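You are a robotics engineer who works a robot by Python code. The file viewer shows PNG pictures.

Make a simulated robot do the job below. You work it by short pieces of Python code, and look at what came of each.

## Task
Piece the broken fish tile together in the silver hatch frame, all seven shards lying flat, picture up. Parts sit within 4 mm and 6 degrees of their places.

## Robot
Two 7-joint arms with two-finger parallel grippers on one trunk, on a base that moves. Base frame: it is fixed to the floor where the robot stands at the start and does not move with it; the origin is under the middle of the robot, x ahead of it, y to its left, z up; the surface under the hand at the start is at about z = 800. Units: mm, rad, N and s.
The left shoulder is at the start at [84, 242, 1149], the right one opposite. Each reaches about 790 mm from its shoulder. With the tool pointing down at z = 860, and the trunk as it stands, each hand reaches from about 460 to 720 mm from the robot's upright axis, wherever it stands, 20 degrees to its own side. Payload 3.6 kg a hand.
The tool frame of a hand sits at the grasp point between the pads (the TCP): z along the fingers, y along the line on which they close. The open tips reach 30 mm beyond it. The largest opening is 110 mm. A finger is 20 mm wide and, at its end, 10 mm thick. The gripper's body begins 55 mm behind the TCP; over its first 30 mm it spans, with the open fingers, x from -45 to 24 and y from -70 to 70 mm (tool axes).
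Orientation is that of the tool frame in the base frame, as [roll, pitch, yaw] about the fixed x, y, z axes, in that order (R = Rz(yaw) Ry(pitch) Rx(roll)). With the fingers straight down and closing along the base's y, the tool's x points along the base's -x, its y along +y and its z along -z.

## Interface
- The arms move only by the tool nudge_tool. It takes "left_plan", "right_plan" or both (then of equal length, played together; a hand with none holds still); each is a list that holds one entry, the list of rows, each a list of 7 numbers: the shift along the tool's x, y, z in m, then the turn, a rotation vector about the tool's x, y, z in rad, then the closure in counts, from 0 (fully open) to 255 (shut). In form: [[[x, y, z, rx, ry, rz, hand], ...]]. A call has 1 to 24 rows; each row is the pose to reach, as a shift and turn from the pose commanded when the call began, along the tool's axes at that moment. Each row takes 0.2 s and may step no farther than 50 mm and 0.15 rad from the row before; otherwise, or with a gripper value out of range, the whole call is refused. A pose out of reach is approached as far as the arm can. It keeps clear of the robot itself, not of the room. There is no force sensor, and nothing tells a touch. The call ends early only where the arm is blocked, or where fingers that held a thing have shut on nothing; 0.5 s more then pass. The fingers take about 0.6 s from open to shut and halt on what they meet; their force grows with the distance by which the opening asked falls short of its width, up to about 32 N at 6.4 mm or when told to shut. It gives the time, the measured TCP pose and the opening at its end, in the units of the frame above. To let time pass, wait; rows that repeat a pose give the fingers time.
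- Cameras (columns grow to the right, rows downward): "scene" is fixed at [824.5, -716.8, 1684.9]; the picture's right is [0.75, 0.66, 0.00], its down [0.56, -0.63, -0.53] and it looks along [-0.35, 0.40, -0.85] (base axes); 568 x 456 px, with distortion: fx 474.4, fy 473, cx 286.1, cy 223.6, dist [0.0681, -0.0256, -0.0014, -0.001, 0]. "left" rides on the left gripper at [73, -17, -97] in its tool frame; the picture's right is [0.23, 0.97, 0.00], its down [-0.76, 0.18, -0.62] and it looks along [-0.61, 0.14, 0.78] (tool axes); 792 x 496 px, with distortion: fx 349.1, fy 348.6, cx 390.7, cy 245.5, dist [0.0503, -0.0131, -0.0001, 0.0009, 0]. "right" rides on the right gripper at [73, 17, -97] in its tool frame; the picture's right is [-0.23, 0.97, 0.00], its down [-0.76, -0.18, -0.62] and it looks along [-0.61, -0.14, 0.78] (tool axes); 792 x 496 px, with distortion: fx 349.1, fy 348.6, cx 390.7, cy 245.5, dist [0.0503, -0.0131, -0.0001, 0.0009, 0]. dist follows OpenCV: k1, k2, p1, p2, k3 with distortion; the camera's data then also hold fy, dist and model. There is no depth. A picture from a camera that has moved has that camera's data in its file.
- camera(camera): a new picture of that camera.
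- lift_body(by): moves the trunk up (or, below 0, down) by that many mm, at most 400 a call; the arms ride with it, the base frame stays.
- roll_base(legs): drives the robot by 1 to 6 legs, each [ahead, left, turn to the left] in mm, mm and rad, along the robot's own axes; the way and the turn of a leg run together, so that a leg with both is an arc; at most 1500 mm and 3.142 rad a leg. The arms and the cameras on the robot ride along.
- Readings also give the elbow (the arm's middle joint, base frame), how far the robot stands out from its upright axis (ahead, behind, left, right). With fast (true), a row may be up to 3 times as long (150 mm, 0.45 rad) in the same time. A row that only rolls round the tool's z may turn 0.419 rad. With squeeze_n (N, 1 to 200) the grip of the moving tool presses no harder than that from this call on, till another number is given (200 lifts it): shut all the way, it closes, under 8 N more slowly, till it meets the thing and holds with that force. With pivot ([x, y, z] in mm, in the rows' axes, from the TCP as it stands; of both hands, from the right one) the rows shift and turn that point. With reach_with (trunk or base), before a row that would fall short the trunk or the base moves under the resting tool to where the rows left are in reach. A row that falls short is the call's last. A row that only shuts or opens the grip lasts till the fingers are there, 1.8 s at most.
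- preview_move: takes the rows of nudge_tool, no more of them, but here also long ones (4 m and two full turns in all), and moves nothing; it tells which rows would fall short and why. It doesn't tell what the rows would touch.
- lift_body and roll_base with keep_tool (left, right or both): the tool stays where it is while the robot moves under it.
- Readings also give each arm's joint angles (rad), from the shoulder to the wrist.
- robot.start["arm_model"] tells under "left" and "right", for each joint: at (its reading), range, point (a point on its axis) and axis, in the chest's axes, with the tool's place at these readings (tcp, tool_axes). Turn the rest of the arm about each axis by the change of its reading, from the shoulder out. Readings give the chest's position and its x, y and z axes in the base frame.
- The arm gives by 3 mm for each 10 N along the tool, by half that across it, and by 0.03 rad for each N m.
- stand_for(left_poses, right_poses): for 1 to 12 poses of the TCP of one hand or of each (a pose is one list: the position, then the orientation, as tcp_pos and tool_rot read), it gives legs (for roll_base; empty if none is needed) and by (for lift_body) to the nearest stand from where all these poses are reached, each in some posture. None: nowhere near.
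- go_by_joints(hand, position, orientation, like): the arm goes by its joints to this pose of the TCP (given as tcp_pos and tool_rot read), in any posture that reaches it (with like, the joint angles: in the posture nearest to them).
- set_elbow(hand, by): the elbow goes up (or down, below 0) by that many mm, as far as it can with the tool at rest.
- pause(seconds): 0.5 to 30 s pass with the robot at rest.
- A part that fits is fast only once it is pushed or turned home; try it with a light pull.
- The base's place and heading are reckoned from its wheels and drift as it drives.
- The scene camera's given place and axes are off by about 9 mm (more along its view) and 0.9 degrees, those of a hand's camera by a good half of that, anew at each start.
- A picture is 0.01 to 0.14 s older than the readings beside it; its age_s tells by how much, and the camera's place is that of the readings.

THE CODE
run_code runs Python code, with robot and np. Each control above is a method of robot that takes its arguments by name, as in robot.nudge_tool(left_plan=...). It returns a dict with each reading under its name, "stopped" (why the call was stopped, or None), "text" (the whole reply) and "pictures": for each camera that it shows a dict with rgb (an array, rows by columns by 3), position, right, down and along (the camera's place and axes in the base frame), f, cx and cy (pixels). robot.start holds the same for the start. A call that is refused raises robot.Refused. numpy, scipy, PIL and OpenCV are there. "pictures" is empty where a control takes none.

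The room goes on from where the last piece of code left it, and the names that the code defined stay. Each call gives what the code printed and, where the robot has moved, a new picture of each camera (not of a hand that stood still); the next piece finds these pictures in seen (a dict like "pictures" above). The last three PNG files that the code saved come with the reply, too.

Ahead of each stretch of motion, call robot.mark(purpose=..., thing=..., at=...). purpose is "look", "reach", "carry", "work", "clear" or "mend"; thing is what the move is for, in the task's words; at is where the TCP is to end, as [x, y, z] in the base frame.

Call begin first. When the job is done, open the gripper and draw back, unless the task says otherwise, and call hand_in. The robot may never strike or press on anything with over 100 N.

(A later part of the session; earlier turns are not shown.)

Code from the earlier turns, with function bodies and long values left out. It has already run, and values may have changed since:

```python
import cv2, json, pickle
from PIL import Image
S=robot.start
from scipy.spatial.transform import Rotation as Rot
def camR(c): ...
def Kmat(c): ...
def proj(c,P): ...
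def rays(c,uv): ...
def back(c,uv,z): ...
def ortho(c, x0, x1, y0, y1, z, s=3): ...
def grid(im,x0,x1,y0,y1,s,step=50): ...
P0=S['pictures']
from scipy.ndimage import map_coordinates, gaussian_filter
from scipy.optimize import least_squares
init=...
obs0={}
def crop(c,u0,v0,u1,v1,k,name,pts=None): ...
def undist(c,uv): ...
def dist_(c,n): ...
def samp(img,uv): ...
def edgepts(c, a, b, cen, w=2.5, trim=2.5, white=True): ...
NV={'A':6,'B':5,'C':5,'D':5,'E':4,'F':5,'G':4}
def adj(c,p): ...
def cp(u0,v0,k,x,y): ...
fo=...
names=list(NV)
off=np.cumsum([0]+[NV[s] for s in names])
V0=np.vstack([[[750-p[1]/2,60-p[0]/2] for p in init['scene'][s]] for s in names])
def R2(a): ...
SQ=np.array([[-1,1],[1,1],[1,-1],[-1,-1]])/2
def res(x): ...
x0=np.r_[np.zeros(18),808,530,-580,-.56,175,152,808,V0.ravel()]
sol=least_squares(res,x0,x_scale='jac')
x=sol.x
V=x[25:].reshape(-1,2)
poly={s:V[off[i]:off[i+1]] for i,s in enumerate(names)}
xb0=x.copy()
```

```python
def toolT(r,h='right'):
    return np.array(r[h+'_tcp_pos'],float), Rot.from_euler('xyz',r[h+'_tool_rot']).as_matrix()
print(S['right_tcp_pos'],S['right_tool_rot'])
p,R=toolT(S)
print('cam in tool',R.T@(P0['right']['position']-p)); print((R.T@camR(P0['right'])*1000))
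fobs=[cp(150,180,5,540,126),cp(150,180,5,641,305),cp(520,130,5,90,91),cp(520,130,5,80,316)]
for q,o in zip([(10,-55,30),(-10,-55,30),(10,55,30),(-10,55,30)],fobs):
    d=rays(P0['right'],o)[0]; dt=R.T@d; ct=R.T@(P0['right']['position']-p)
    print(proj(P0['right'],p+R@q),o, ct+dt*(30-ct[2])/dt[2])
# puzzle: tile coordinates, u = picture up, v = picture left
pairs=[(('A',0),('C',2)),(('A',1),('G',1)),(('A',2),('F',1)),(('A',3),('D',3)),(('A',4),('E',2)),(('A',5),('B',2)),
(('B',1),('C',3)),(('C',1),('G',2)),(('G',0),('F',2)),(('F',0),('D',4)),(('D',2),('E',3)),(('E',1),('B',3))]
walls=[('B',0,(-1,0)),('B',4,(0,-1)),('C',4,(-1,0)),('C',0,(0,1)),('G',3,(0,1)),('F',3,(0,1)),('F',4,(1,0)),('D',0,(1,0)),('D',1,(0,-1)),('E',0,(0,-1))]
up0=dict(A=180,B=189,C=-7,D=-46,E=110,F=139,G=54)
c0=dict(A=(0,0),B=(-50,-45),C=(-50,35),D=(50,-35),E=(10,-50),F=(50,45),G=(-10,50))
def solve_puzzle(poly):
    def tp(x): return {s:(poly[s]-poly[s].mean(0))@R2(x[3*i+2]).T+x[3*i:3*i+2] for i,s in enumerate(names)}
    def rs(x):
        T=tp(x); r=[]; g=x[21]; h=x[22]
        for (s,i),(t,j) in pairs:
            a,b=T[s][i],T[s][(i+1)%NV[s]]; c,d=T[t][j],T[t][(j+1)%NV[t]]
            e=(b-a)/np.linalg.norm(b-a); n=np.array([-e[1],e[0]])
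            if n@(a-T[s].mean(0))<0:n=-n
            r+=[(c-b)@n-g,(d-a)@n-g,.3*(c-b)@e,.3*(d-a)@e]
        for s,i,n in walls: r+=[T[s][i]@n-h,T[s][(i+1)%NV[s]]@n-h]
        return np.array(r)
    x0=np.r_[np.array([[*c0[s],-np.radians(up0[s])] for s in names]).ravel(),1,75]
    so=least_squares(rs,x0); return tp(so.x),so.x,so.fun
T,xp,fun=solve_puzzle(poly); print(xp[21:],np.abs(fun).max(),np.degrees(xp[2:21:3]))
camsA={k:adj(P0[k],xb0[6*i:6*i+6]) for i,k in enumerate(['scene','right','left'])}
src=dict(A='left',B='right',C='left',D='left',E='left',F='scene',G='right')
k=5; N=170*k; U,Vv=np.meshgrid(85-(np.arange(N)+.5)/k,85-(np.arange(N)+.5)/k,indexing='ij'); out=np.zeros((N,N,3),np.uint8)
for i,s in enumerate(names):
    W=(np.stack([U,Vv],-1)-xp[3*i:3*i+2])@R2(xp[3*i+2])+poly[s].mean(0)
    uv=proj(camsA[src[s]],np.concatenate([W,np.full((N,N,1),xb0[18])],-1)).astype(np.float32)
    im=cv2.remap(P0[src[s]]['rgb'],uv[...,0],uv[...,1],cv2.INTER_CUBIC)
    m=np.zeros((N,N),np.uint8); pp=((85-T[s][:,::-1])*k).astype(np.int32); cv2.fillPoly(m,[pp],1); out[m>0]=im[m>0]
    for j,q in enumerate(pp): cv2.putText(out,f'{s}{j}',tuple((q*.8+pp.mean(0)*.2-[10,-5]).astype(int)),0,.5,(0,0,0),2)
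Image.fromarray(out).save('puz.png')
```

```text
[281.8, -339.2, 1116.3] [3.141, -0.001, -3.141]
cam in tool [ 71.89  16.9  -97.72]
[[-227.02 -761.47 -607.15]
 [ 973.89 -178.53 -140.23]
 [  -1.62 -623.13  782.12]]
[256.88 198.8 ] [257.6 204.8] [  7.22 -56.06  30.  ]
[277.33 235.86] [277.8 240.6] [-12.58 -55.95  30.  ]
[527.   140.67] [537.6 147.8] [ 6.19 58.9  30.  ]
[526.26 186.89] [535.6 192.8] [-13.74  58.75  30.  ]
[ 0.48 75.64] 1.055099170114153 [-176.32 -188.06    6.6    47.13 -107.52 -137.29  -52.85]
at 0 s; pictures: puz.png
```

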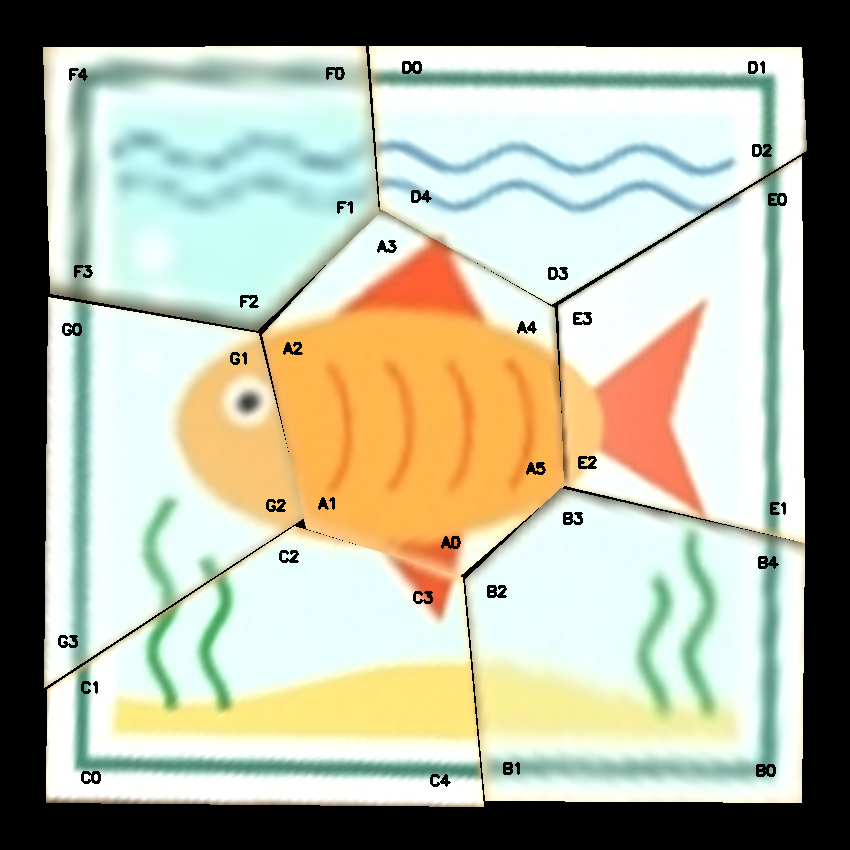

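```python
R0=np.diag([-1.,1,-1])
def Rpsi(psi): return Rot.from_euler('z',psi).as_matrix()@R0
def psi_of(R): return np.arctan2(-R[1,0],-R[0,0])
def counts(w): return float(np.clip(round(255*(1-w/110)),0,255))
def row(p0,Rc,p,R,w): return [*((Rc.T@(np.array(p)-p0))/1000).tolist(),*Rot.from_matrix(Rc.T@R).as_rotvec().tolist(),counts(w)]
def cent(P):
    x,y=P.T; x2,y2=np.roll(P,-1,0).T; c=x*y2-x2*y; return np.array([((x+x2)*c).sum(),((y+y2)*c).sum()])/(3*c.sum())
for s in names: print(s,cent(T[s]),T[s].round(1).tolist())
thf=xb0[21]; fc=xb0[19:21]
plan=[('B',8,148),('F',137,-32),('D',43,58),('C',83,58),('E',107,-32),('G',53,-32),('A',-51,101)]
p0,Rc=toolT(S)
for s,a,b in plan:
    q=cent(poly[s]); t=fc+R2(thf)@cent(T[s]); a_,b_=np.radians([a,b])
    rows=[row(p0,Rc,[*q,890],Rpsi(a_),80),row(p0,Rc,[*q,843],Rpsi(a_),80),row(p0,Rc,[*q,890],Rpsi(a_),80),row(p0,Rc,[*(q+t)/2,890],Rpsi((a_+b_)/2),80),row(p0,Rc,[*t,890],Rpsi(b_),80),row(p0,Rc,[*t,843],Rpsi(b_),80)]
    r=robot.preview_move(right_plan=[rows]); print(s,q,t,r['text'])
```

```text
A [5.16 1.43] [[-30.4, -6.8], [-20.7, 23.6], [18.0, 32.4], [43.4, 9.0], [23.2, -25.9], [-11.9, -28.0]]
B [-46.78 -42.69] [[-75.6, -75.3], [-75.1, -12.1], [-31.0, -8.0], [-12.8, -27.2], [-23.8, -75.9]]
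C [-53.21  28.77] [[-75.5, 75.8], [-52.9, 75.5], [-20.4, 26.0], [-30.4, -7.5], [-76.2, -11.8]]
D [ 55.57 -30.05] [[75.8, 11.2], [75.5, -75.3], [54.9, -76.3], [24.0, -25.4], [43.4, 9.0]]
E [ 11.21 -54.36] [[53.6, -75.2], [-23.4, -76.0], [-12.1, -28.0], [24.0, -26.7]]
F [50.1 44.1] [[75.7, 11.9], [42.3, 9.3], [18.9, 33.5], [26.3, 74.9], [75.4, 76.3]]
G [-8.87 54.67] [[25.4, 75.3], [18.3, 33.4], [-18.6, 24.1], [-52.5, 76.1]]
B [ 557.79 -217.45] [ 455.93 -586.87] right hand would fall short: row 2 (row 2: joint 1, 2 at its end (1 is at the shoulder); short by 49.0 mm and 0.0 rad; another posture of the arm reaches the last pose; with reach_with the robot looks for a place from which the rows are in reach)
F [ 426.69 -222.78] [ 584.01 -564.15] right hand would fall short: row 5, 6 (row 5: joint 1, 5 at its end (1 is at the shoulder); short by 19.0 mm and 0.14 rad; the last pose is in reach with the trunk moved by -150.0 mm; with reach_with the robot looks for a place from which the rows are in reach)
D [513.68 -25.31] [ 549.59 -630.05] right hand would fall short: row 1, 2, 3, 4, 5, 6 (row 1: the arm would meet the other arm; short by 182.0 mm and 0.297 rad; the last pose is in reach with the trunk moved by -150.0 mm; with reach_with the robot looks for a place from which the rows are in reach)
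C [ 507.22 -332.42] [ 488.12 -522.74] every row is in reach
E [ 473.45 -122.18] [ 499.07 -627.33] right hand would fall short: row 1, 2, 3, 4 (row 1: the arm would meet the other arm; short by 62.0 mm and 0.314 rad; another posture of the arm reaches the last pose; with reach_with the robot looks for a place from which the rows are in reach)
G [ 386.78 -323.5 ] [ 539.45 -524.09] every row is in reach
A [ 598.07 -116.26] [ 523.32 -576.73] right hand would fall short: row 1, 2, 3, 4 (row 1: joint 1, 2 at its end (1 is at the shoulder); short by 102.0 mm and 0.209 rad; another posture of the arm reaches the last pose; with reach_with the robot looks for a place from which the rows are in reach)
at 0 s; pictures: scene
```

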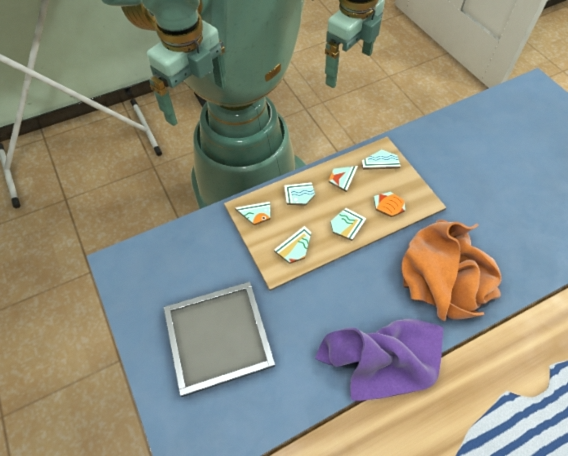

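```python
AM=S['arm_model']
def chestT(r): return np.array(r['chest position'],float), np.array(r['chest axes'],float).T
def rv(a,t):
    a=np.asarray(a,float); a=a/np.linalg.norm(a); K=np.array([[0,-a[2],a[1]],[a[2],0,-a[0]],[-a[1],a[0],0]]); return np.eye(3)+np.sin(t)*K+(1-np.cos(t))*K@K
def fk(q,h,ch):
    m=AM[h]; R=ch[1].copy(); t=ch[0].copy(); pts=[]; ax=[]
    for i in range(7):
        P=np.array(m['point'][i]); a=np.array(m['axis'][i]); pts.append(R@P+t); ax.append(R@a)
        Ri=rv(a,q[i]-m['at'][i]); t=t+R@(P-Ri@P); R=R@Ri
    return R@np.array(m['tcp'])+t, R@np.array(m['tool_axes']).T, np.array(pts), np.array(ax)
ch0=chestT(S); q0=np.array(S['right_joint angles']); print(fk(q0,'right',ch0)[:3])
def ik(p,R,q,h,ch,it=100,center=0.0):
    rg=np.array(AM[h]['range']); q=np.array(q,float)
    for k in range(it):
        t,Rt,pts,ax=fk(q,h,ch); e=np.r_[(p-t)/300,Rot.from_matrix(R@Rt.T).as_rotvec()]
        if np.linalg.norm(e)<1e-4 and (center==0 or k>15): break
        J=np.vstack([np.cross(ax,t-pts).T/300,ax.T]); Ji=J.T@np.linalg.inv(J@J.T+1e-3*np.eye(6)); dq=Ji@e
        if center and k<15:
            z=(q-rg.mean(1))/(np.diff(rg)[:,0]/2); dq+=(np.eye(7)-np.linalg.pinv(J)@J)@(-center*z**3)
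        dq*=min(1,.3/np.abs(dq).max()); q=np.clip(q+dq,rg[:,0],rg[:,1])
    return q,np.linalg.norm(e)*300
poses=[]
for s,a,b in plan:
    q=cent(poly[s]); t=fc+R2(thf)@cent(T[s])
    for pp,an in((q,a),(t,b)): poses.append([*pp.tolist(),843,*Rot.from_matrix(Rpsi(np.radians(an))).as_euler('xyz').tolist()])
print(robot.stand_for(right_poses=poses[:6]+poses[8:])['text'])
rng=np.random.default_rng(0); rg=np.array(AM['right']['range'])
sols=[]
for k in range(150):
    q,e=ik(np.array([520,-330,860.]),Rpsi(0),rng.uniform(rg[:,0],rg[:,1]),'right',ch0)
    if e<.5: sols.append(np.r_[q,fk(q,'right',ch0)[2][3],np.minimum(q-rg[:,0],rg[:,1]-q)[:6].min()])
sols=np.array(sols); print(sols[np.argsort(-sols[:,-1])][:40])
```

```text
(array([ 281.97, -339.54, 1116.38]), array([[-1.,  0., -0.],
       [ 0.,  1.,  0.],
       [ 0.,  0., -1.]]), array([[  85.02, -173.6 , 1149.47],
       [  85.02, -241.6 , 1149.46],
       [  57.37, -296.76, 1219.93],
       [  20.57, -428.8 , 1392.44],
       [ 114.42, -409.8 , 1379.04],
       [ 282.21, -339.58, 1306.37],
       [ 282.17, -339.5 , 1251.37]]))
legs: [[75.0, -150.0, 0.0], [0.0, 0.0, 0.524]]
by: 100.0
[[   1.56    0.97   -1.61    1.63    1.94   -1.64    1.17  281.41 -482.64 1109.71    0.89]
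 [   1.55    0.97   -1.61    1.63    1.94   -1.65    1.17  281.27 -482.65 1109.12    0.89]
 [   1.72    0.96   -1.84    1.63    1.98   -1.51    1.12  287.77 -480.22 1135.41    0.72]
 [   1.76    0.95   -1.9     1.63    1.99   -1.48    1.11  289.47 -479.06 1141.86    0.66]
 [   1.51    0.97   -1.55    1.63   -2.23    1.68   -2.98  279.85 -482.62 1102.55    0.64]
 [   1.79    0.94   -1.95    1.63    1.99   -1.45    1.1   290.88 -477.96 1146.98    0.62]
 [   1.47    0.97   -1.49    1.63   -2.26    1.72   -3.    278.35 -482.42 1095.83    0.6 ]
 [   1.47    0.97   -1.49    1.63   -2.26    1.72   -3.    278.35 -482.42 1095.8     0.6 ]
 [   0.95    0.8    -0.7     1.63    1.86   -2.26    1.35  262.33 -451.31  998.36    0.6 ]
 [   1.47    0.97   -1.49    1.63   -2.26    1.72   -3.    278.32 -482.41 1095.67    0.6 ]
 [   1.47    0.97   -1.49    1.63   -2.26    1.72   -3.    278.31 -482.41 1095.65    0.6 ]
 [   1.47    0.97   -1.49    1.63   -2.26    1.72   -3.    278.3  -482.41 1095.61    0.6 ]
 [   1.47    0.97   -1.49    1.63   -2.27    1.72   -3.    278.29 -482.4  1095.53    0.6 ]
 [   1.47    0.97   -1.49    1.63   -2.27    1.72   -3.    278.26 -482.4  1095.41    0.6 ]
 [   0.93    0.78   -0.67    1.63    1.86   -2.29    1.35  261.93 -448.6   994.22    0.57]
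 [   1.89    0.91   -2.1     1.63   -1.88    1.36   -2.85  296.14 -472.76 1165.06    0.47]
 [   0.86    0.7    -0.52    1.63    1.86   -2.45    1.4   260.38 -431.85  972.54    0.41]
 [   0.82    0.64   -0.42    1.63    1.87   -2.57    1.45  259.95 -417.98  958.31    0.29]
 [   2.01    0.86   -2.28    1.63   -1.75    1.24   -2.82  303.3  -463.23 1187.95    0.28]
 [   0.81    0.62   -0.4     1.63    1.87   -2.6     1.46  259.93 -414.79  955.4     0.26]
 [   2.03    0.85   -2.31    1.63   -1.73    1.22   -2.82  304.58 -461.26 1191.78    0.25]
 [   2.03    0.85   -2.31    1.63   -1.73    1.22   -2.82  304.59 -461.23 1191.86    0.25]
 [   2.04    0.84   -2.33    1.63   -1.71    1.21   -2.81  305.42 -459.93 1194.27    0.23]
 [   0.8     0.6    -0.38    1.63    1.88   -2.64    1.47  259.96 -410.22  951.44    0.22]
 [  -0.99    2.39    0.62    1.63    2.18   -1.06    0.91  314.65 -442.96 1219.92    0.16]
 [   2.09    0.81   -2.41    1.63    2.12   -1.15    0.96  308.85 -454.05 1204.36    0.16]
 [   0.79    0.57   -0.33    1.63    1.9    -2.71    1.5   260.1  -402.81  945.49    0.15]
 [   1.06    0.87   -0.89    1.63   -2.71    2.1     3.    265.44 -465.08 1023.96    0.15]
 [   1.06    0.87   -0.89    1.63   -2.71    2.1     3.    265.44 -465.08 1023.96    0.15]
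 [   1.06    0.87   -0.89    1.63   -2.71    2.1     3.    265.44 -465.08 1023.96    0.15]
 [   1.06    0.87   -0.89    1.63   -2.71    2.1     3.    265.44 -465.08 1023.96    0.15]
 [  -0.95    2.43    0.53    1.63    2.22   -1.      0.86  319.2  -433.24 1231.17    0.13]
 [   0.78    0.56   -0.32    1.63    1.9    -2.73    1.51  260.18 -400.43  943.69    0.13]
 [   0.78    0.56   -0.31    1.63    1.91   -2.75    1.52  260.24 -398.53  942.3     0.11]
 [  -1.04    2.34    0.71    1.63    2.13   -1.14    0.95  309.84 -452.25 1207.12    0.11]
 [   2.12    0.78   -2.46    1.63    2.15   -1.11    0.94  311.5  -449.17 1211.67    0.1 ]
 [  -0.92    2.47    0.47    1.63    2.27   -0.94    0.82  322.95 -424.53 1239.84    0.09]
 [   2.13    0.77   -2.48    1.63    2.16   -1.09    0.93  312.54 -447.19 1214.41    0.08]
 [   0.94   -0.32    0.68    1.63    1.25    2.7     1.24  309.48 -160.6   946.23    0.08]
 [   2.13    0.77   -2.49    1.63    2.16   -1.09    0.93  312.75 -446.77 1214.97    0.08]]
at 0 s; pictures: scene
```

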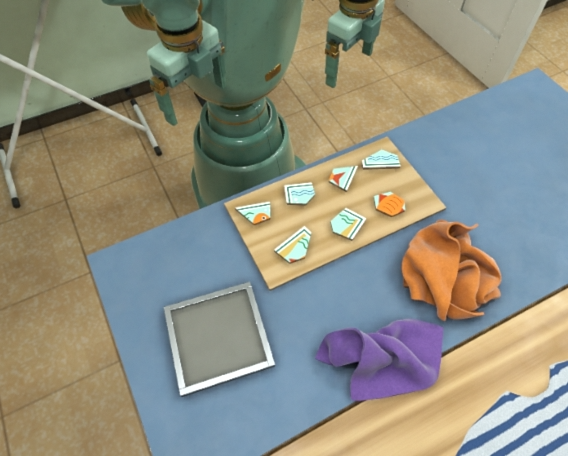

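```python
crop(P0['scene'],90,0,400,260,4,'c1.png')
ims=[grid(ortho(camsA[k],-500,700,-700,700,z,.5),-500,700,-700,700,.5,200) for k,z in (('scene',0),('scene',200),('right',0),('left',0))]
Image.fromarray(np.vstack([np.hstack(ims[:2]),np.hstack(ims[2:])])).save('c2.png')
print(back(camsA['scene'],[(87,256),(539,69)],805))
qg=np.array([1.56,.97,-1.61,1.63,1.94,-1.64,1.17])
for sh in [(0,0,0),(0,-80,0),(0,-100,0),(20,-100,0),(0,-100,-100)]:
    ch=(ch0[0]+sh,ch0[1]); print(sh)
    for s,a,b in plan:
        q=cent(poly[s]); t=fc+R2(thf)@cent(T[s]); o=[]
        for pp,an in((q,a),(t,b)):
            qq=qg.copy(); qq[6]-=np.radians(an)
            qq,e=ik(np.r_[pp,843],Rpsi(np.radians(an)),qq,'right',ch,center=.2); o+=[qq,round(e)]
        print('  ',s,*o)
```

```text
[[ 182.48 -627.63  805.  ]
 [ 651.24  512.32  805.  ]]
(0, 0, 0)
   B [ 1.43  0.64 -1.45  1.45  1.87 -1.77  1.22] 0 [ 1.17  1.32 -1.2   1.26  1.97 -1.6  -2.18] 0
   F [ 1.4   0.92 -1.55  2.05  1.8  -1.74 -0.7 ] 0 [ 1.46  0.64 -1.    0.19  1.66 -1.7   0.59] 2
   D [ 1.47  0.22 -1.54  1.42  1.87 -1.8   1.01] 0 [ 1.49  0.69 -0.39  0.03  1.03 -1.66 -1.21] 17
   C [ 1.36  0.99 -1.4   1.67  1.87 -1.72 -0.25] 0 [ 1.25  1.22 -1.27  1.35  1.94 -1.64 -0.41] 0
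   E [ 1.47  0.56 -1.58  1.78  1.85 -1.76 -0.08] 0 [ 1.27  1.08 -1.12  0.77  1.93 -1.7   0.73] 0
   G [ 1.27  1.26 -1.44  2.17  1.76 -1.65  0.49] 0 [ 1.3   1.03 -1.22  1.06  1.92 -1.72  1.08] 0
   A [ 1.47  0.29 -1.46  1.11  1.87 -1.78  2.26] 0 [ 1.27  1.05 -1.15  0.92  1.91 -1.72 -1.41] 0
(0, -80, 0)
   B [ 1.45  0.45 -1.48  1.39  1.87 -1.79  1.36] 0 [ 1.2   1.33 -1.27  1.55  1.92 -1.59 -1.9 ] 0
   F [ 1.46  0.68 -1.62  2.    1.81 -1.76 -0.5 ] 0 [ 1.35  0.85 -1.18  0.89  1.86 -1.77  1.11] 0
   D [ 1.44 -0.03 -1.5   1.16  1.84 -1.84  1.02] 0 [ 1.31  0.96 -1.15  0.86  1.89 -1.74 -0.61] 0
   C [ 1.41  0.84 -1.47  1.71  1.86 -1.75 -0.03] 0 [ 1.28  1.19 -1.32  1.57  1.9  -1.66 -0.13] 0
   E [ 1.48  0.33 -1.6   1.64  1.86 -1.78  0.02] 0 [ 1.26  1.18 -1.24  1.2   1.95 -1.66  1.06] 0
   G [ 1.36  1.04 -1.54  2.21  1.76 -1.73  0.79] 0 [ 1.33  1.02 -1.3   1.31  1.91 -1.71  1.35] 0
   A [ 1.46  0.06 -1.42  0.91  1.82 -1.81  2.3 ] 0 [ 1.29  1.1  -1.25  1.25  1.92 -1.7  -1.11] 0
(0, -100, 0)
   B [ 1.45  0.4  -1.48  1.37  1.87 -1.79  1.38] 0 [ 1.21  1.32 -1.29  1.6   1.91 -1.6  -1.83] 0
   F [ 1.47  0.62 -1.63  1.97  1.82 -1.76 -0.47] 0 [ 1.35  0.85 -1.21  0.97  1.87 -1.76  1.18] 0
   D [ 1.43 -0.11 -1.48  1.08  1.82 -1.85  1.01] 0 [ 1.31  0.98 -1.18  0.96  1.9  -1.74 -0.53] 0
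   C [ 1.42  0.79 -1.48  1.71  1.86 -1.75  0.02] 0 [ 1.29  1.17 -1.34  1.62  1.89 -1.66 -0.07] 0
   E [ 1.48  0.26 -1.6   1.6   1.86 -1.79  0.04] 0 [ 1.27  1.19 -1.26  1.28  1.94 -1.65  1.13] 0
   G [ 1.38  0.98 -1.57  2.2   1.76 -1.74  0.86] 0 [ 1.34  1.01 -1.32  1.36  1.9  -1.71  1.42] 0
   A [ 1.45 -0.01 -1.4   0.83  1.8  -1.81  2.29] 0 [ 1.29  1.09 -1.27  1.32  1.91 -1.7  -1.04] 0
(20, -100, 0)
   B [ 1.46  0.44 -1.52  1.47  1.87 -1.78  1.45] 0 [ 1.2   1.38 -1.3   1.68  1.9  -1.56 -1.82] 0
   F [ 1.48  0.63 -1.65  2.05  1.8  -1.76 -0.4 ] 0 [ 1.34  0.94 -1.25  1.11  1.9  -1.74  1.24] 0
   D [ 1.44 -0.07 -1.52  1.19  1.84 -1.84  1.09] 0 [ 1.29  1.07 -1.22  1.1   1.92 -1.71 -0.49] 0
   C [ 1.42  0.83 -1.5   1.8   1.85 -1.75  0.07] 0 [ 1.28  1.23 -1.34  1.7   1.88 -1.64 -0.04] 0
   E [ 1.49  0.28 -1.62  1.68  1.86 -1.78  0.1 ] 0 [ 1.25  1.26 -1.28  1.38  1.94 -1.62  1.15] 0
   G [ 1.37  1.01 -1.58  2.28  1.73 -1.75  0.91] 0 [ 1.33  1.08 -1.34  1.47  1.9  -1.69  1.45] 0
   A [ 1.47  0.06 -1.47  1.    1.85 -1.79  2.39] 0 [ 1.28  1.16 -1.29  1.42  1.92 -1.67 -1.02] 0
(0, -100, -100)
   B [ 1.7   0.43 -1.54  1.44  2.14 -1.91  1.49] 0 [ 1.47  1.38 -1.3   1.68  2.14 -1.92 -1.67] 0
   F [ 1.76  0.63 -1.64  2.05  2.13 -1.83 -0.4 ] 0 [ 1.58  0.92 -1.3   1.07  2.08 -2.    1.35] 0
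   D [ 1.67 -0.08 -1.51  1.17  2.11 -1.96  1.13] 0 [ 1.54  1.05 -1.26  1.06  2.08 -2.   -0.36] 0
   C [ 1.68  0.83 -1.53  1.78  2.14 -1.91  0.12] 0 [ 1.56  1.22 -1.38  1.69  2.14 -1.94  0.08] 0
   E [ 1.73  0.28 -1.6   1.67  2.14 -1.86  0.11] 0 [ 1.52  1.25 -1.32  1.36  2.13 -1.95  1.3 ] 0
   G [ 1.72  1.01 -1.59  2.29  2.12 -1.87  0.95] 0 [ 1.6   1.06 -1.41  1.44  2.13 -1.95  1.56] 0
   A [ 1.69  0.04 -1.5   0.95  2.11 -1.93  2.42] 0 [ 1.55  1.15 -1.33  1.4   2.12 -1.96 -0.89] 0
at 0 s; pictures: c1.png, c2.png
```

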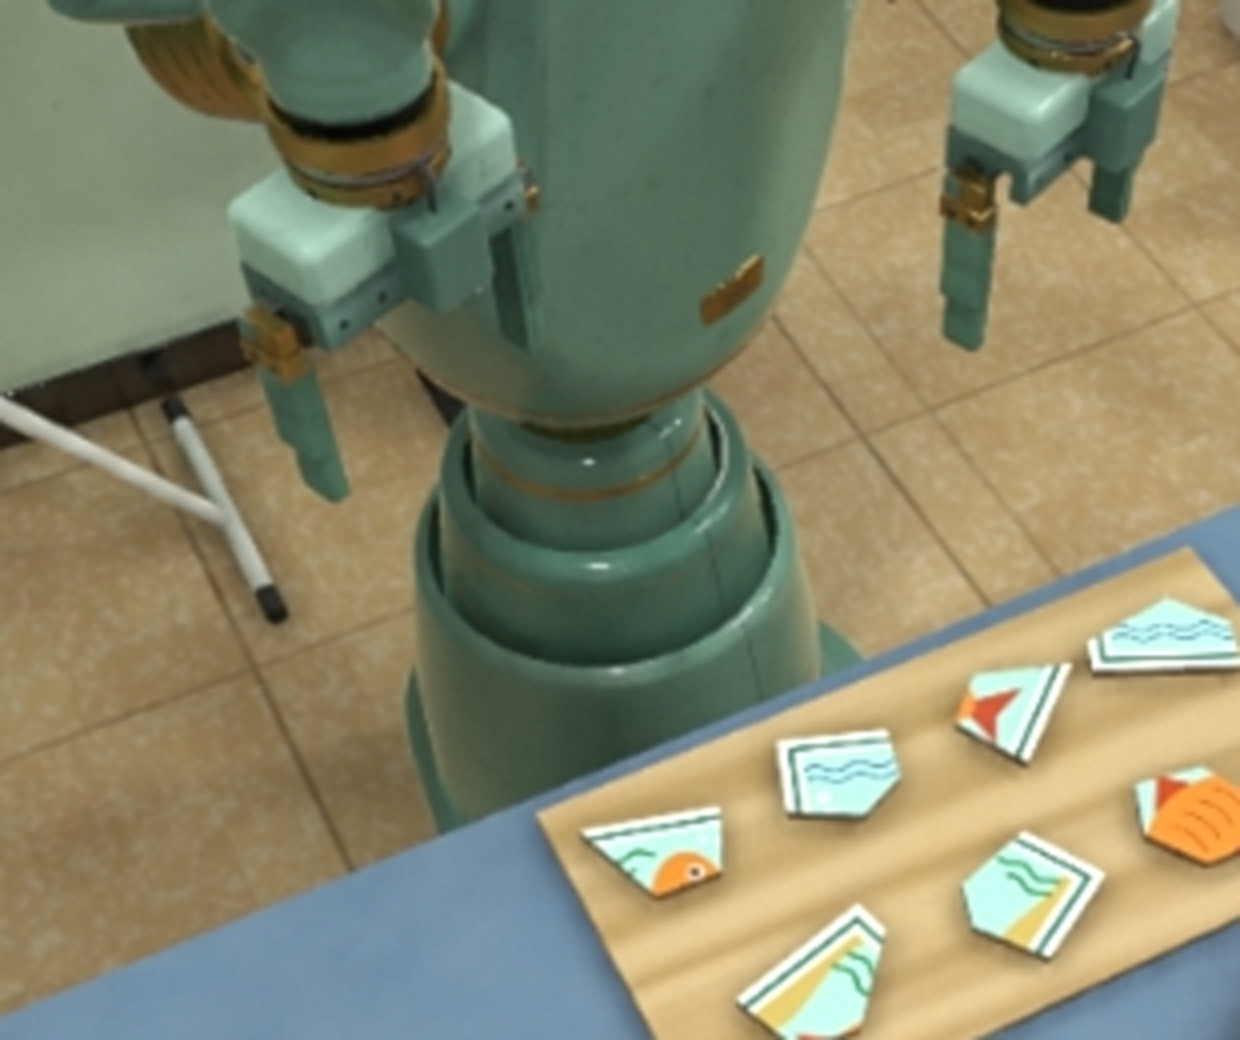

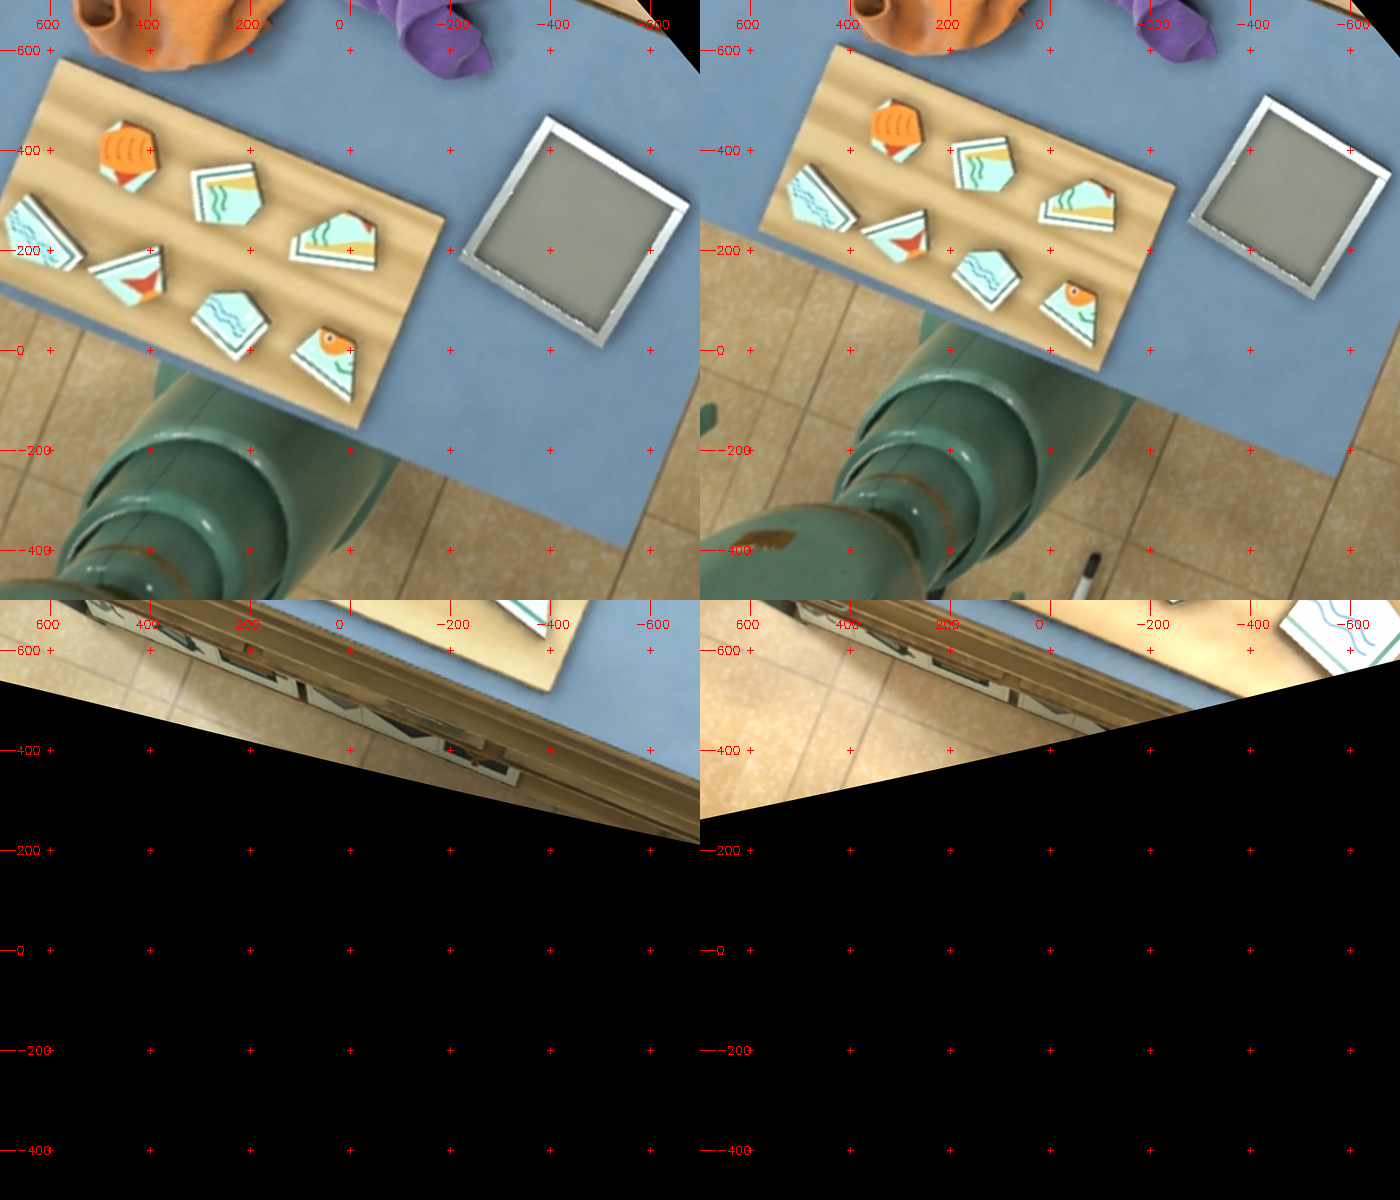

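```python
LOG=[]
def brief(r):
    p,R=toolT(r); print('t',r['clock'],'stop',r['stopped'],'tcp',p,'psi %.2f'%np.degrees(psi_of(R)),'tilt',R[:2,2]*1000,'w',r['right_grip_width'],'q',r['right_joint angles'],'chest',r['chest position'],'base',r['robot x, y, heading'])
def ease(n,a=.3):
    t=(np.arange(n)+.5)/n; v=np.minimum(1,np.minimum(t,1-t)/a); return np.cumsum(v)/v.sum()
robot.mark(purpose='reach',thing='shards of the fish tile and the silver hatch frame',at=[302,-419,1116])
r=robot.roll_base(legs=[[20,-80,0]]); print(r['text']); LOG.append(('rolled',r))
pl,Rl=toolT(r,'left'); tgt=np.array([380,220,1075.])
rowsL=[row(pl,Rl,pl+(tgt-pl)*s,Rl,110) for s in ease(11)]
pv=robot.preview_move(left_plan=[rowsL]); print(pv['text'])
if 'every row' in pv['text']:
    robot.mark(purpose='clear',thing='room over the shards for the right hand',at=tgt.tolist())
    r=robot.nudge_tool(left_plan=[rowsL]); print(r['text']); LOG.append(('leftaway',r))
```

```text
clock: 1.4
left_tcp_pos: [429.4, -131.1, 1072.6]
left_tool_rot: [-3.141, 0.0, -3.141]
left_grip_width: 110.1
left_joint angles: [2.171, 0.084, -1.66, 1.655, 2.545, -1.798, 2.096]
left_elbow: [391.7, 156.4, 1273.5]
right_tcp_pos: [303.4, -422.2, 1115.0]
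right_tool_rot: [3.139, -0.002, -3.141]
right_grip_width: 109.8
right_joint angles: [0.555, 2.512, -0.147, 2.409, 2.848, -1.41, 0.799]
right_elbow: [42.3, -511.7, 1392.2]
trunk travel left (down, up): [-266.0, 497.0]
robot x, y, heading: [20.7, -84.1, -0.003]
stands out: [467.0, 294.0, 305.0, 505.0]
chest position: [85.8, -83.0, 1153.1]
chest axes: [[0.9836, 0.0001, -0.1802], [0.0001, 1.0, 0.001], [0.1802, -0.001, 0.9836]]
every row is in reach
clock: 4.1
left_tcp_pos: [378.7, 219.7, 1073.5]
left_tool_rot: [-3.139, 0.0, -3.141]
left_grip_width: 110.1
left_joint angles: [2.306, 1.265, -1.744, 2.283, 2.676, -2.147, 1.777]
left_elbow: [211.6, 446.3, 1209.1]
right_tcp_pos: [301.7, -420.8, 1115.4]
right_tool_rot: [3.139, -0.002, -3.141]
right_grip_width: 109.8
right_joint angles: [0.555, 2.512, -0.147, 2.409, 2.85, -1.412, 0.798]
right_elbow: [42.3, -511.7, 1392.2]
left joints allow a turn about the tool's z of: [5.061, -1.571]
trunk travel left (down, up): [-266.0, 497.0]
robot x, y, heading: [20.6, -83.7, -0.003]
stands out: [414.0, 294.0, 597.0, 503.0]
chest position: [85.1, -82.9, 1152.4]
chest axes: [[0.9836, 0.0001, -0.1801], [-0.0001, 1.0, 0.0001], [0.1801, 0.0, 0.9836]]
at 4 s; pictures: scene, right, left
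```

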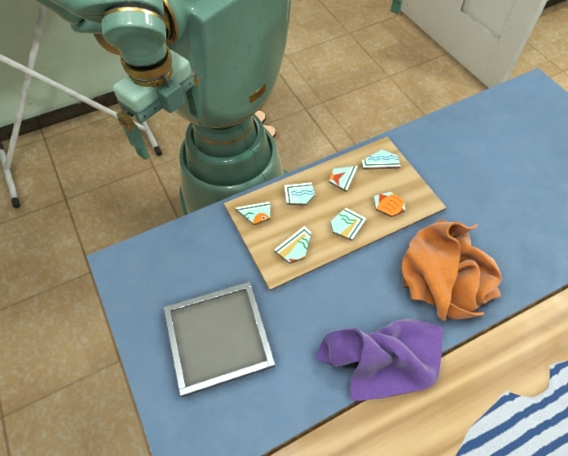

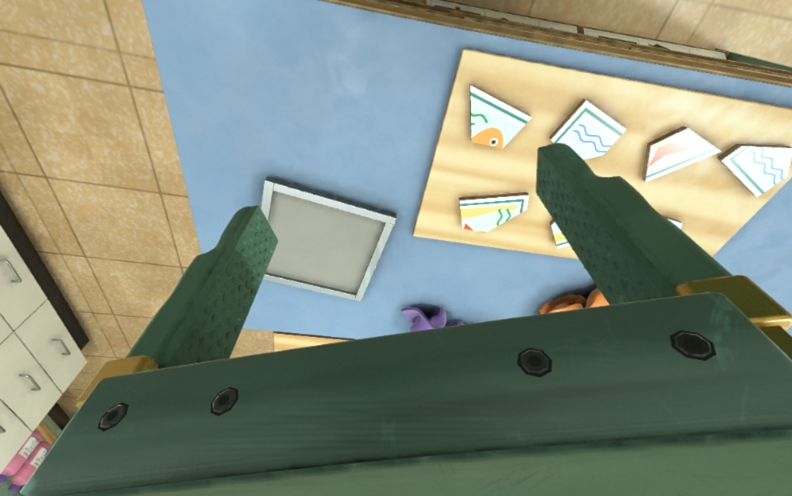

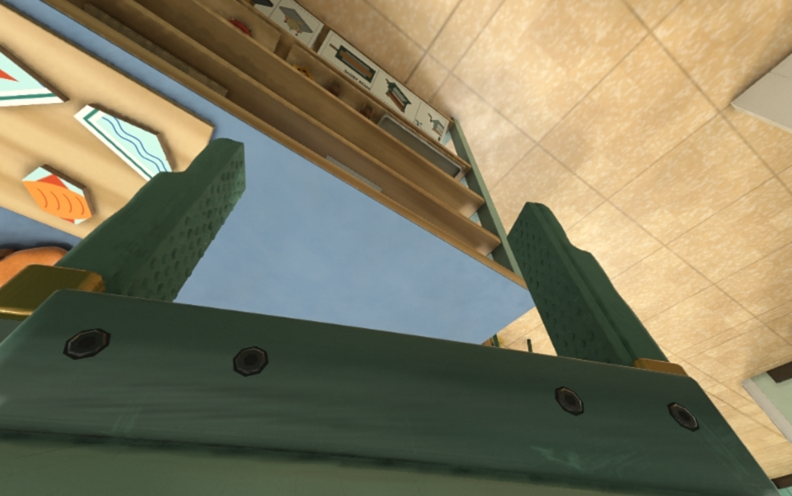

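```python
VIEWS={}
VIEWS['start']=dict(c=P0['right'],r=S)
VIEWS['rolled']=dict(c=seen['right'],r=r)
LEFT1=seen['left']
ch1=chestT(r)
qB=cent(poly['B']); psi=np.radians(8+2.5)
tgt=np.r_[qB[0]-15,qB[1]-10,965]
qq,e=ik(tgt,Rpsi(psi),qg,'right',ch1,center=.2); print(qq,e)
robot.mark(purpose='reach',thing='shard of the fish tile: corner with sand and weed',at=[*qB.tolist(),843])
r=robot.go_by_joints(hand='right',position=tgt.tolist(),orientation=Rot.from_matrix(Rpsi(psi)).as_euler('xyz').tolist(),like=qq.tolist()); print(r['text'])
CMD=[tgt.copy(),Rpsi(psi),110]
```

```text
[ 1.78  0.57 -1.59  1.66  2.2  -1.9   1.51] 2.0772977776025768e-08
clock: 7.7
left_tcp_pos: [379.9, 220.5, 1075.4]
left_tool_rot: [-3.141, 0.0, -3.141]
left_grip_width: 110.1
left_joint angles: [2.307, 1.264, -1.742, 2.281, 2.679, -2.15, 1.78]
left_elbow: [211.6, 446.3, 1209.1]
right_tcp_pos: [542.8, -226.6, 964.7]
right_tool_rot: [-3.139, 0.0, -2.96]
right_grip_width: 109.8
right_joint angles: [1.794, 0.571, -1.611, 1.658, 2.208, -1.887, 1.508]
right_elbow: [379.6, -466.4, 1159.6]
trunk travel left (down, up): [-266.0, 497.0]
robot x, y, heading: [20.6, -83.7, -0.003]
stands out: [578.0, 294.0, 597.0, 450.0]
chest position: [85.3, -82.9, 1152.0]
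chest axes: [[0.9836, 0.0001, -0.1806], [-0.0001, 1.0, 0.0001], [0.1806, -0.0001, 0.9836]]
at 8 s; pictures: scene, right
```

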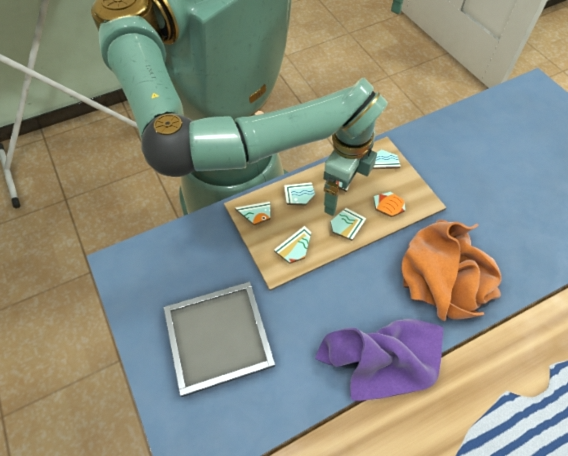

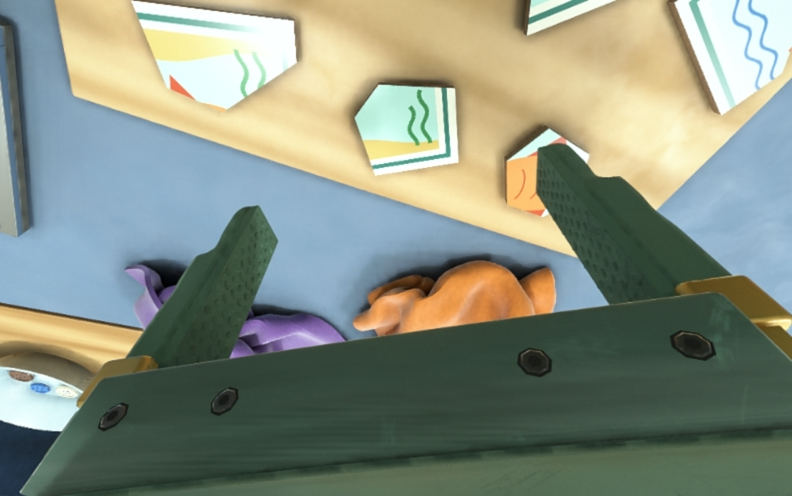

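```python
VIEWS['aboveB']=dict(c=seen['right'],r=r)
def isfinger(px): return (px[...,1]>px[...,0]+9)&(px[...,1]<135)&(px[...,0]<95)
def edgepts(c,a,b,cen,w=2.5,trim=3,sign=0,minc=25,half=7):
    img=c.get('_f')
    if img is None: img=c['_f']=c['rgb'].astype(np.float32)
    a=np.array(a); b=np.array(b); L=np.linalg.norm(a-b)
    if L<2*trim+2 or L>2000: return np.zeros((0,2))
    na,nb=undist(c,[a,b]); t=np.linspace(trim/L,1-trim/L,max(3,int(L-2*trim)))
    p=dist_(c,na+(nb-na)*t[:,None]); d=(b-a)/L; n=np.array([d[1],-d[0]])
    if n@(a-cen)<0: n=-n
    s=np.arange(-w-2.5,w+2.51,.25); G=p[:,None]+s[None,:,None]*n
    pr=(samp(img,G)*2+samp(img,G+d*.8)+samp(img,G-d*.8))/4
    out=[]; H,W=img.shape[:2]; sg=s[2:-2]
    for i in range(len(p)):
        if not(4<p[i,0]<W-5 and 4<p[i,1]<H-5): continue
        dd=pr[i,:-4]-pr[i,4:]; g=np.linalg.norm(dd,axis=1)
        if sign: g=g*(sign*(dd@[.3,.3,1.])>0)
        j=np.argmax(np.where(np.abs(sg)<=w,g,-1))
        if abs(sg[j])>=w-.01: continue
        j+=2; hi=pr[i,j-half]; lo=pr[i,j+half]; e=hi-lo
        if np.linalg.norm(e)<minc or isfinger(hi) or isfinger(lo): continue
        f=(pr[i,j-half:j+half+1]-lo)@e/(e@e); k=np.where((f[:-1]>=.5)&(f[1:]<.5))[0]
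        if len(k)==0: continue
        k=k[np.argmin(abs(k-half))]; out.append(p[i]+n*(s[j-half+k]+.25*(f[k]-.5)/(f[k]-f[k+1])))
    return np.array(out).reshape(-1,2)
def fitline(c,pts,tol=.45):
    # robust line in undistorted pixel units: end points and number of inliers
    if len(pts)<6: return None
    n=undist(c,pts)*c['f']; best=None; rg_=np.random.default_rng(1)
    for k in range(60):
        i,j=rg_.choice(len(n),2,replace=False); d=n[i]-n[j]
        if np.linalg.norm(d)<3: continue
        d/=np.linalg.norm(d); m=np.abs((n-n[i])@[d[1],-d[0]])<tol
        if best is None or m.sum()>best.sum(): best=m
    if best is None: return None
    for k in range(3):
        if best.sum()<6: return None
        mu=n[best].mean(0); d=np.linalg.svd(n[best]-mu)[2][0]; best=np.abs((n-mu)@[d[1],-d[0]])<tol
    if best.sum()<6: return None
    t=(n[best]-mu)@d; sd=t.std()
    return np.array([mu-d*sd,mu+d*sd])/c['f'],int(best.sum()),pts[best]
def polylines(c,P,z,w=2.5,sign=1,**kw):
    P3=P if P.shape[1]==3 else np.c_[P,np.full(len(P),z)]
    out={}; Q=(P3-c['position'])@camR(c)
    cen=dist_(c,(Q[:,:2]/Q[:,2:]).mean(0))
    for i in range(len(P)):
        seg=P3[i]+(P3[(i+1)%len(P)]-P3[i])*np.linspace(0,1,41)[:,None]; uv=proj(c,seg); H,W=c['rgb'].shape[:2]
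        ok=np.where((uv[:,0]>-5)&(uv[:,0]<W+5)&(uv[:,1]>-5)&(uv[:,1]<H+5))[0]
        if len(ok)<3: continue
        mid=seg[ok].mean(0); ins=proj(c,mid+(P3.mean(0)-mid)*.1)
        l=fitline(c,edgepts(c,uv[ok[0]],uv[ok[-1]],ins,w=w,sign=sign,**kw))
        if l: out[i]=l
    return out
def lineres(c,P3,i,l):
    Q=(P3-c['position'])@c['_R'] if '_R' in c else (P3-c['position'])@camR(c)
    n=np.cross(Q[i],Q[(i+1)%len(Q)]); n/=np.linalg.norm(n[:2])
    if n@Q.mean(0)>0: n=-n
    return (l[0]@n[:2]+n[2])*c['f']   # + = seen outside the model
def overlay(c,polys,lines,name,k=2,box=None):
    u0,v0,u1,v1=box or (0,0,c['rgb'].shape[1],c['rgb'].shape[0])
    im=cv2.resize(c['rgb'][v0:v1,u0:u1],None,fx=k,fy=k,interpolation=cv2.INTER_CUBIC)
    f=lambda p:((np.array(p)-[u0,v0]+.5)*k-.5)
    for P3 in polys:
        for i in range(len(P3)):
            uv=proj(c,P3[i]+(P3[(i+1)%len(P3)]-P3[i])*np.linspace(0,1,15)[:,None]); uv=uv[uv[:,0]>-1e3]
            if len(uv)>1: cv2.polylines(im,[(f(uv)*16).astype(np.int32)],False,(255,0,255),1,cv2.LINE_AA,4)
    for l in lines:
        for p in l[2]: cv2.circle(im,tuple((f(p)*16).astype(int).tolist()),12,(0,0,255),-1,cv2.LINE_AA,4)
    Image.fromarray(im).save(name)
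def z3(P,z): return np.c_[P,np.full(len(P),z)]
for v in ['rolled','aboveB']:
    c=adj(VIEWS[v]['c'],xb0[6:12]); overlay(c,[z3(poly[s],xb0[18]) for s in names]+[z3(fc+SQ@R2(thf).T*xb0[23],xb0[24])],[],v+'.png')
crop(seen['right'],340,65,480,190,8,'c1.png')
```

```text
at 8 s; pictures: rolled.png, aboveB.png, c1.png
```

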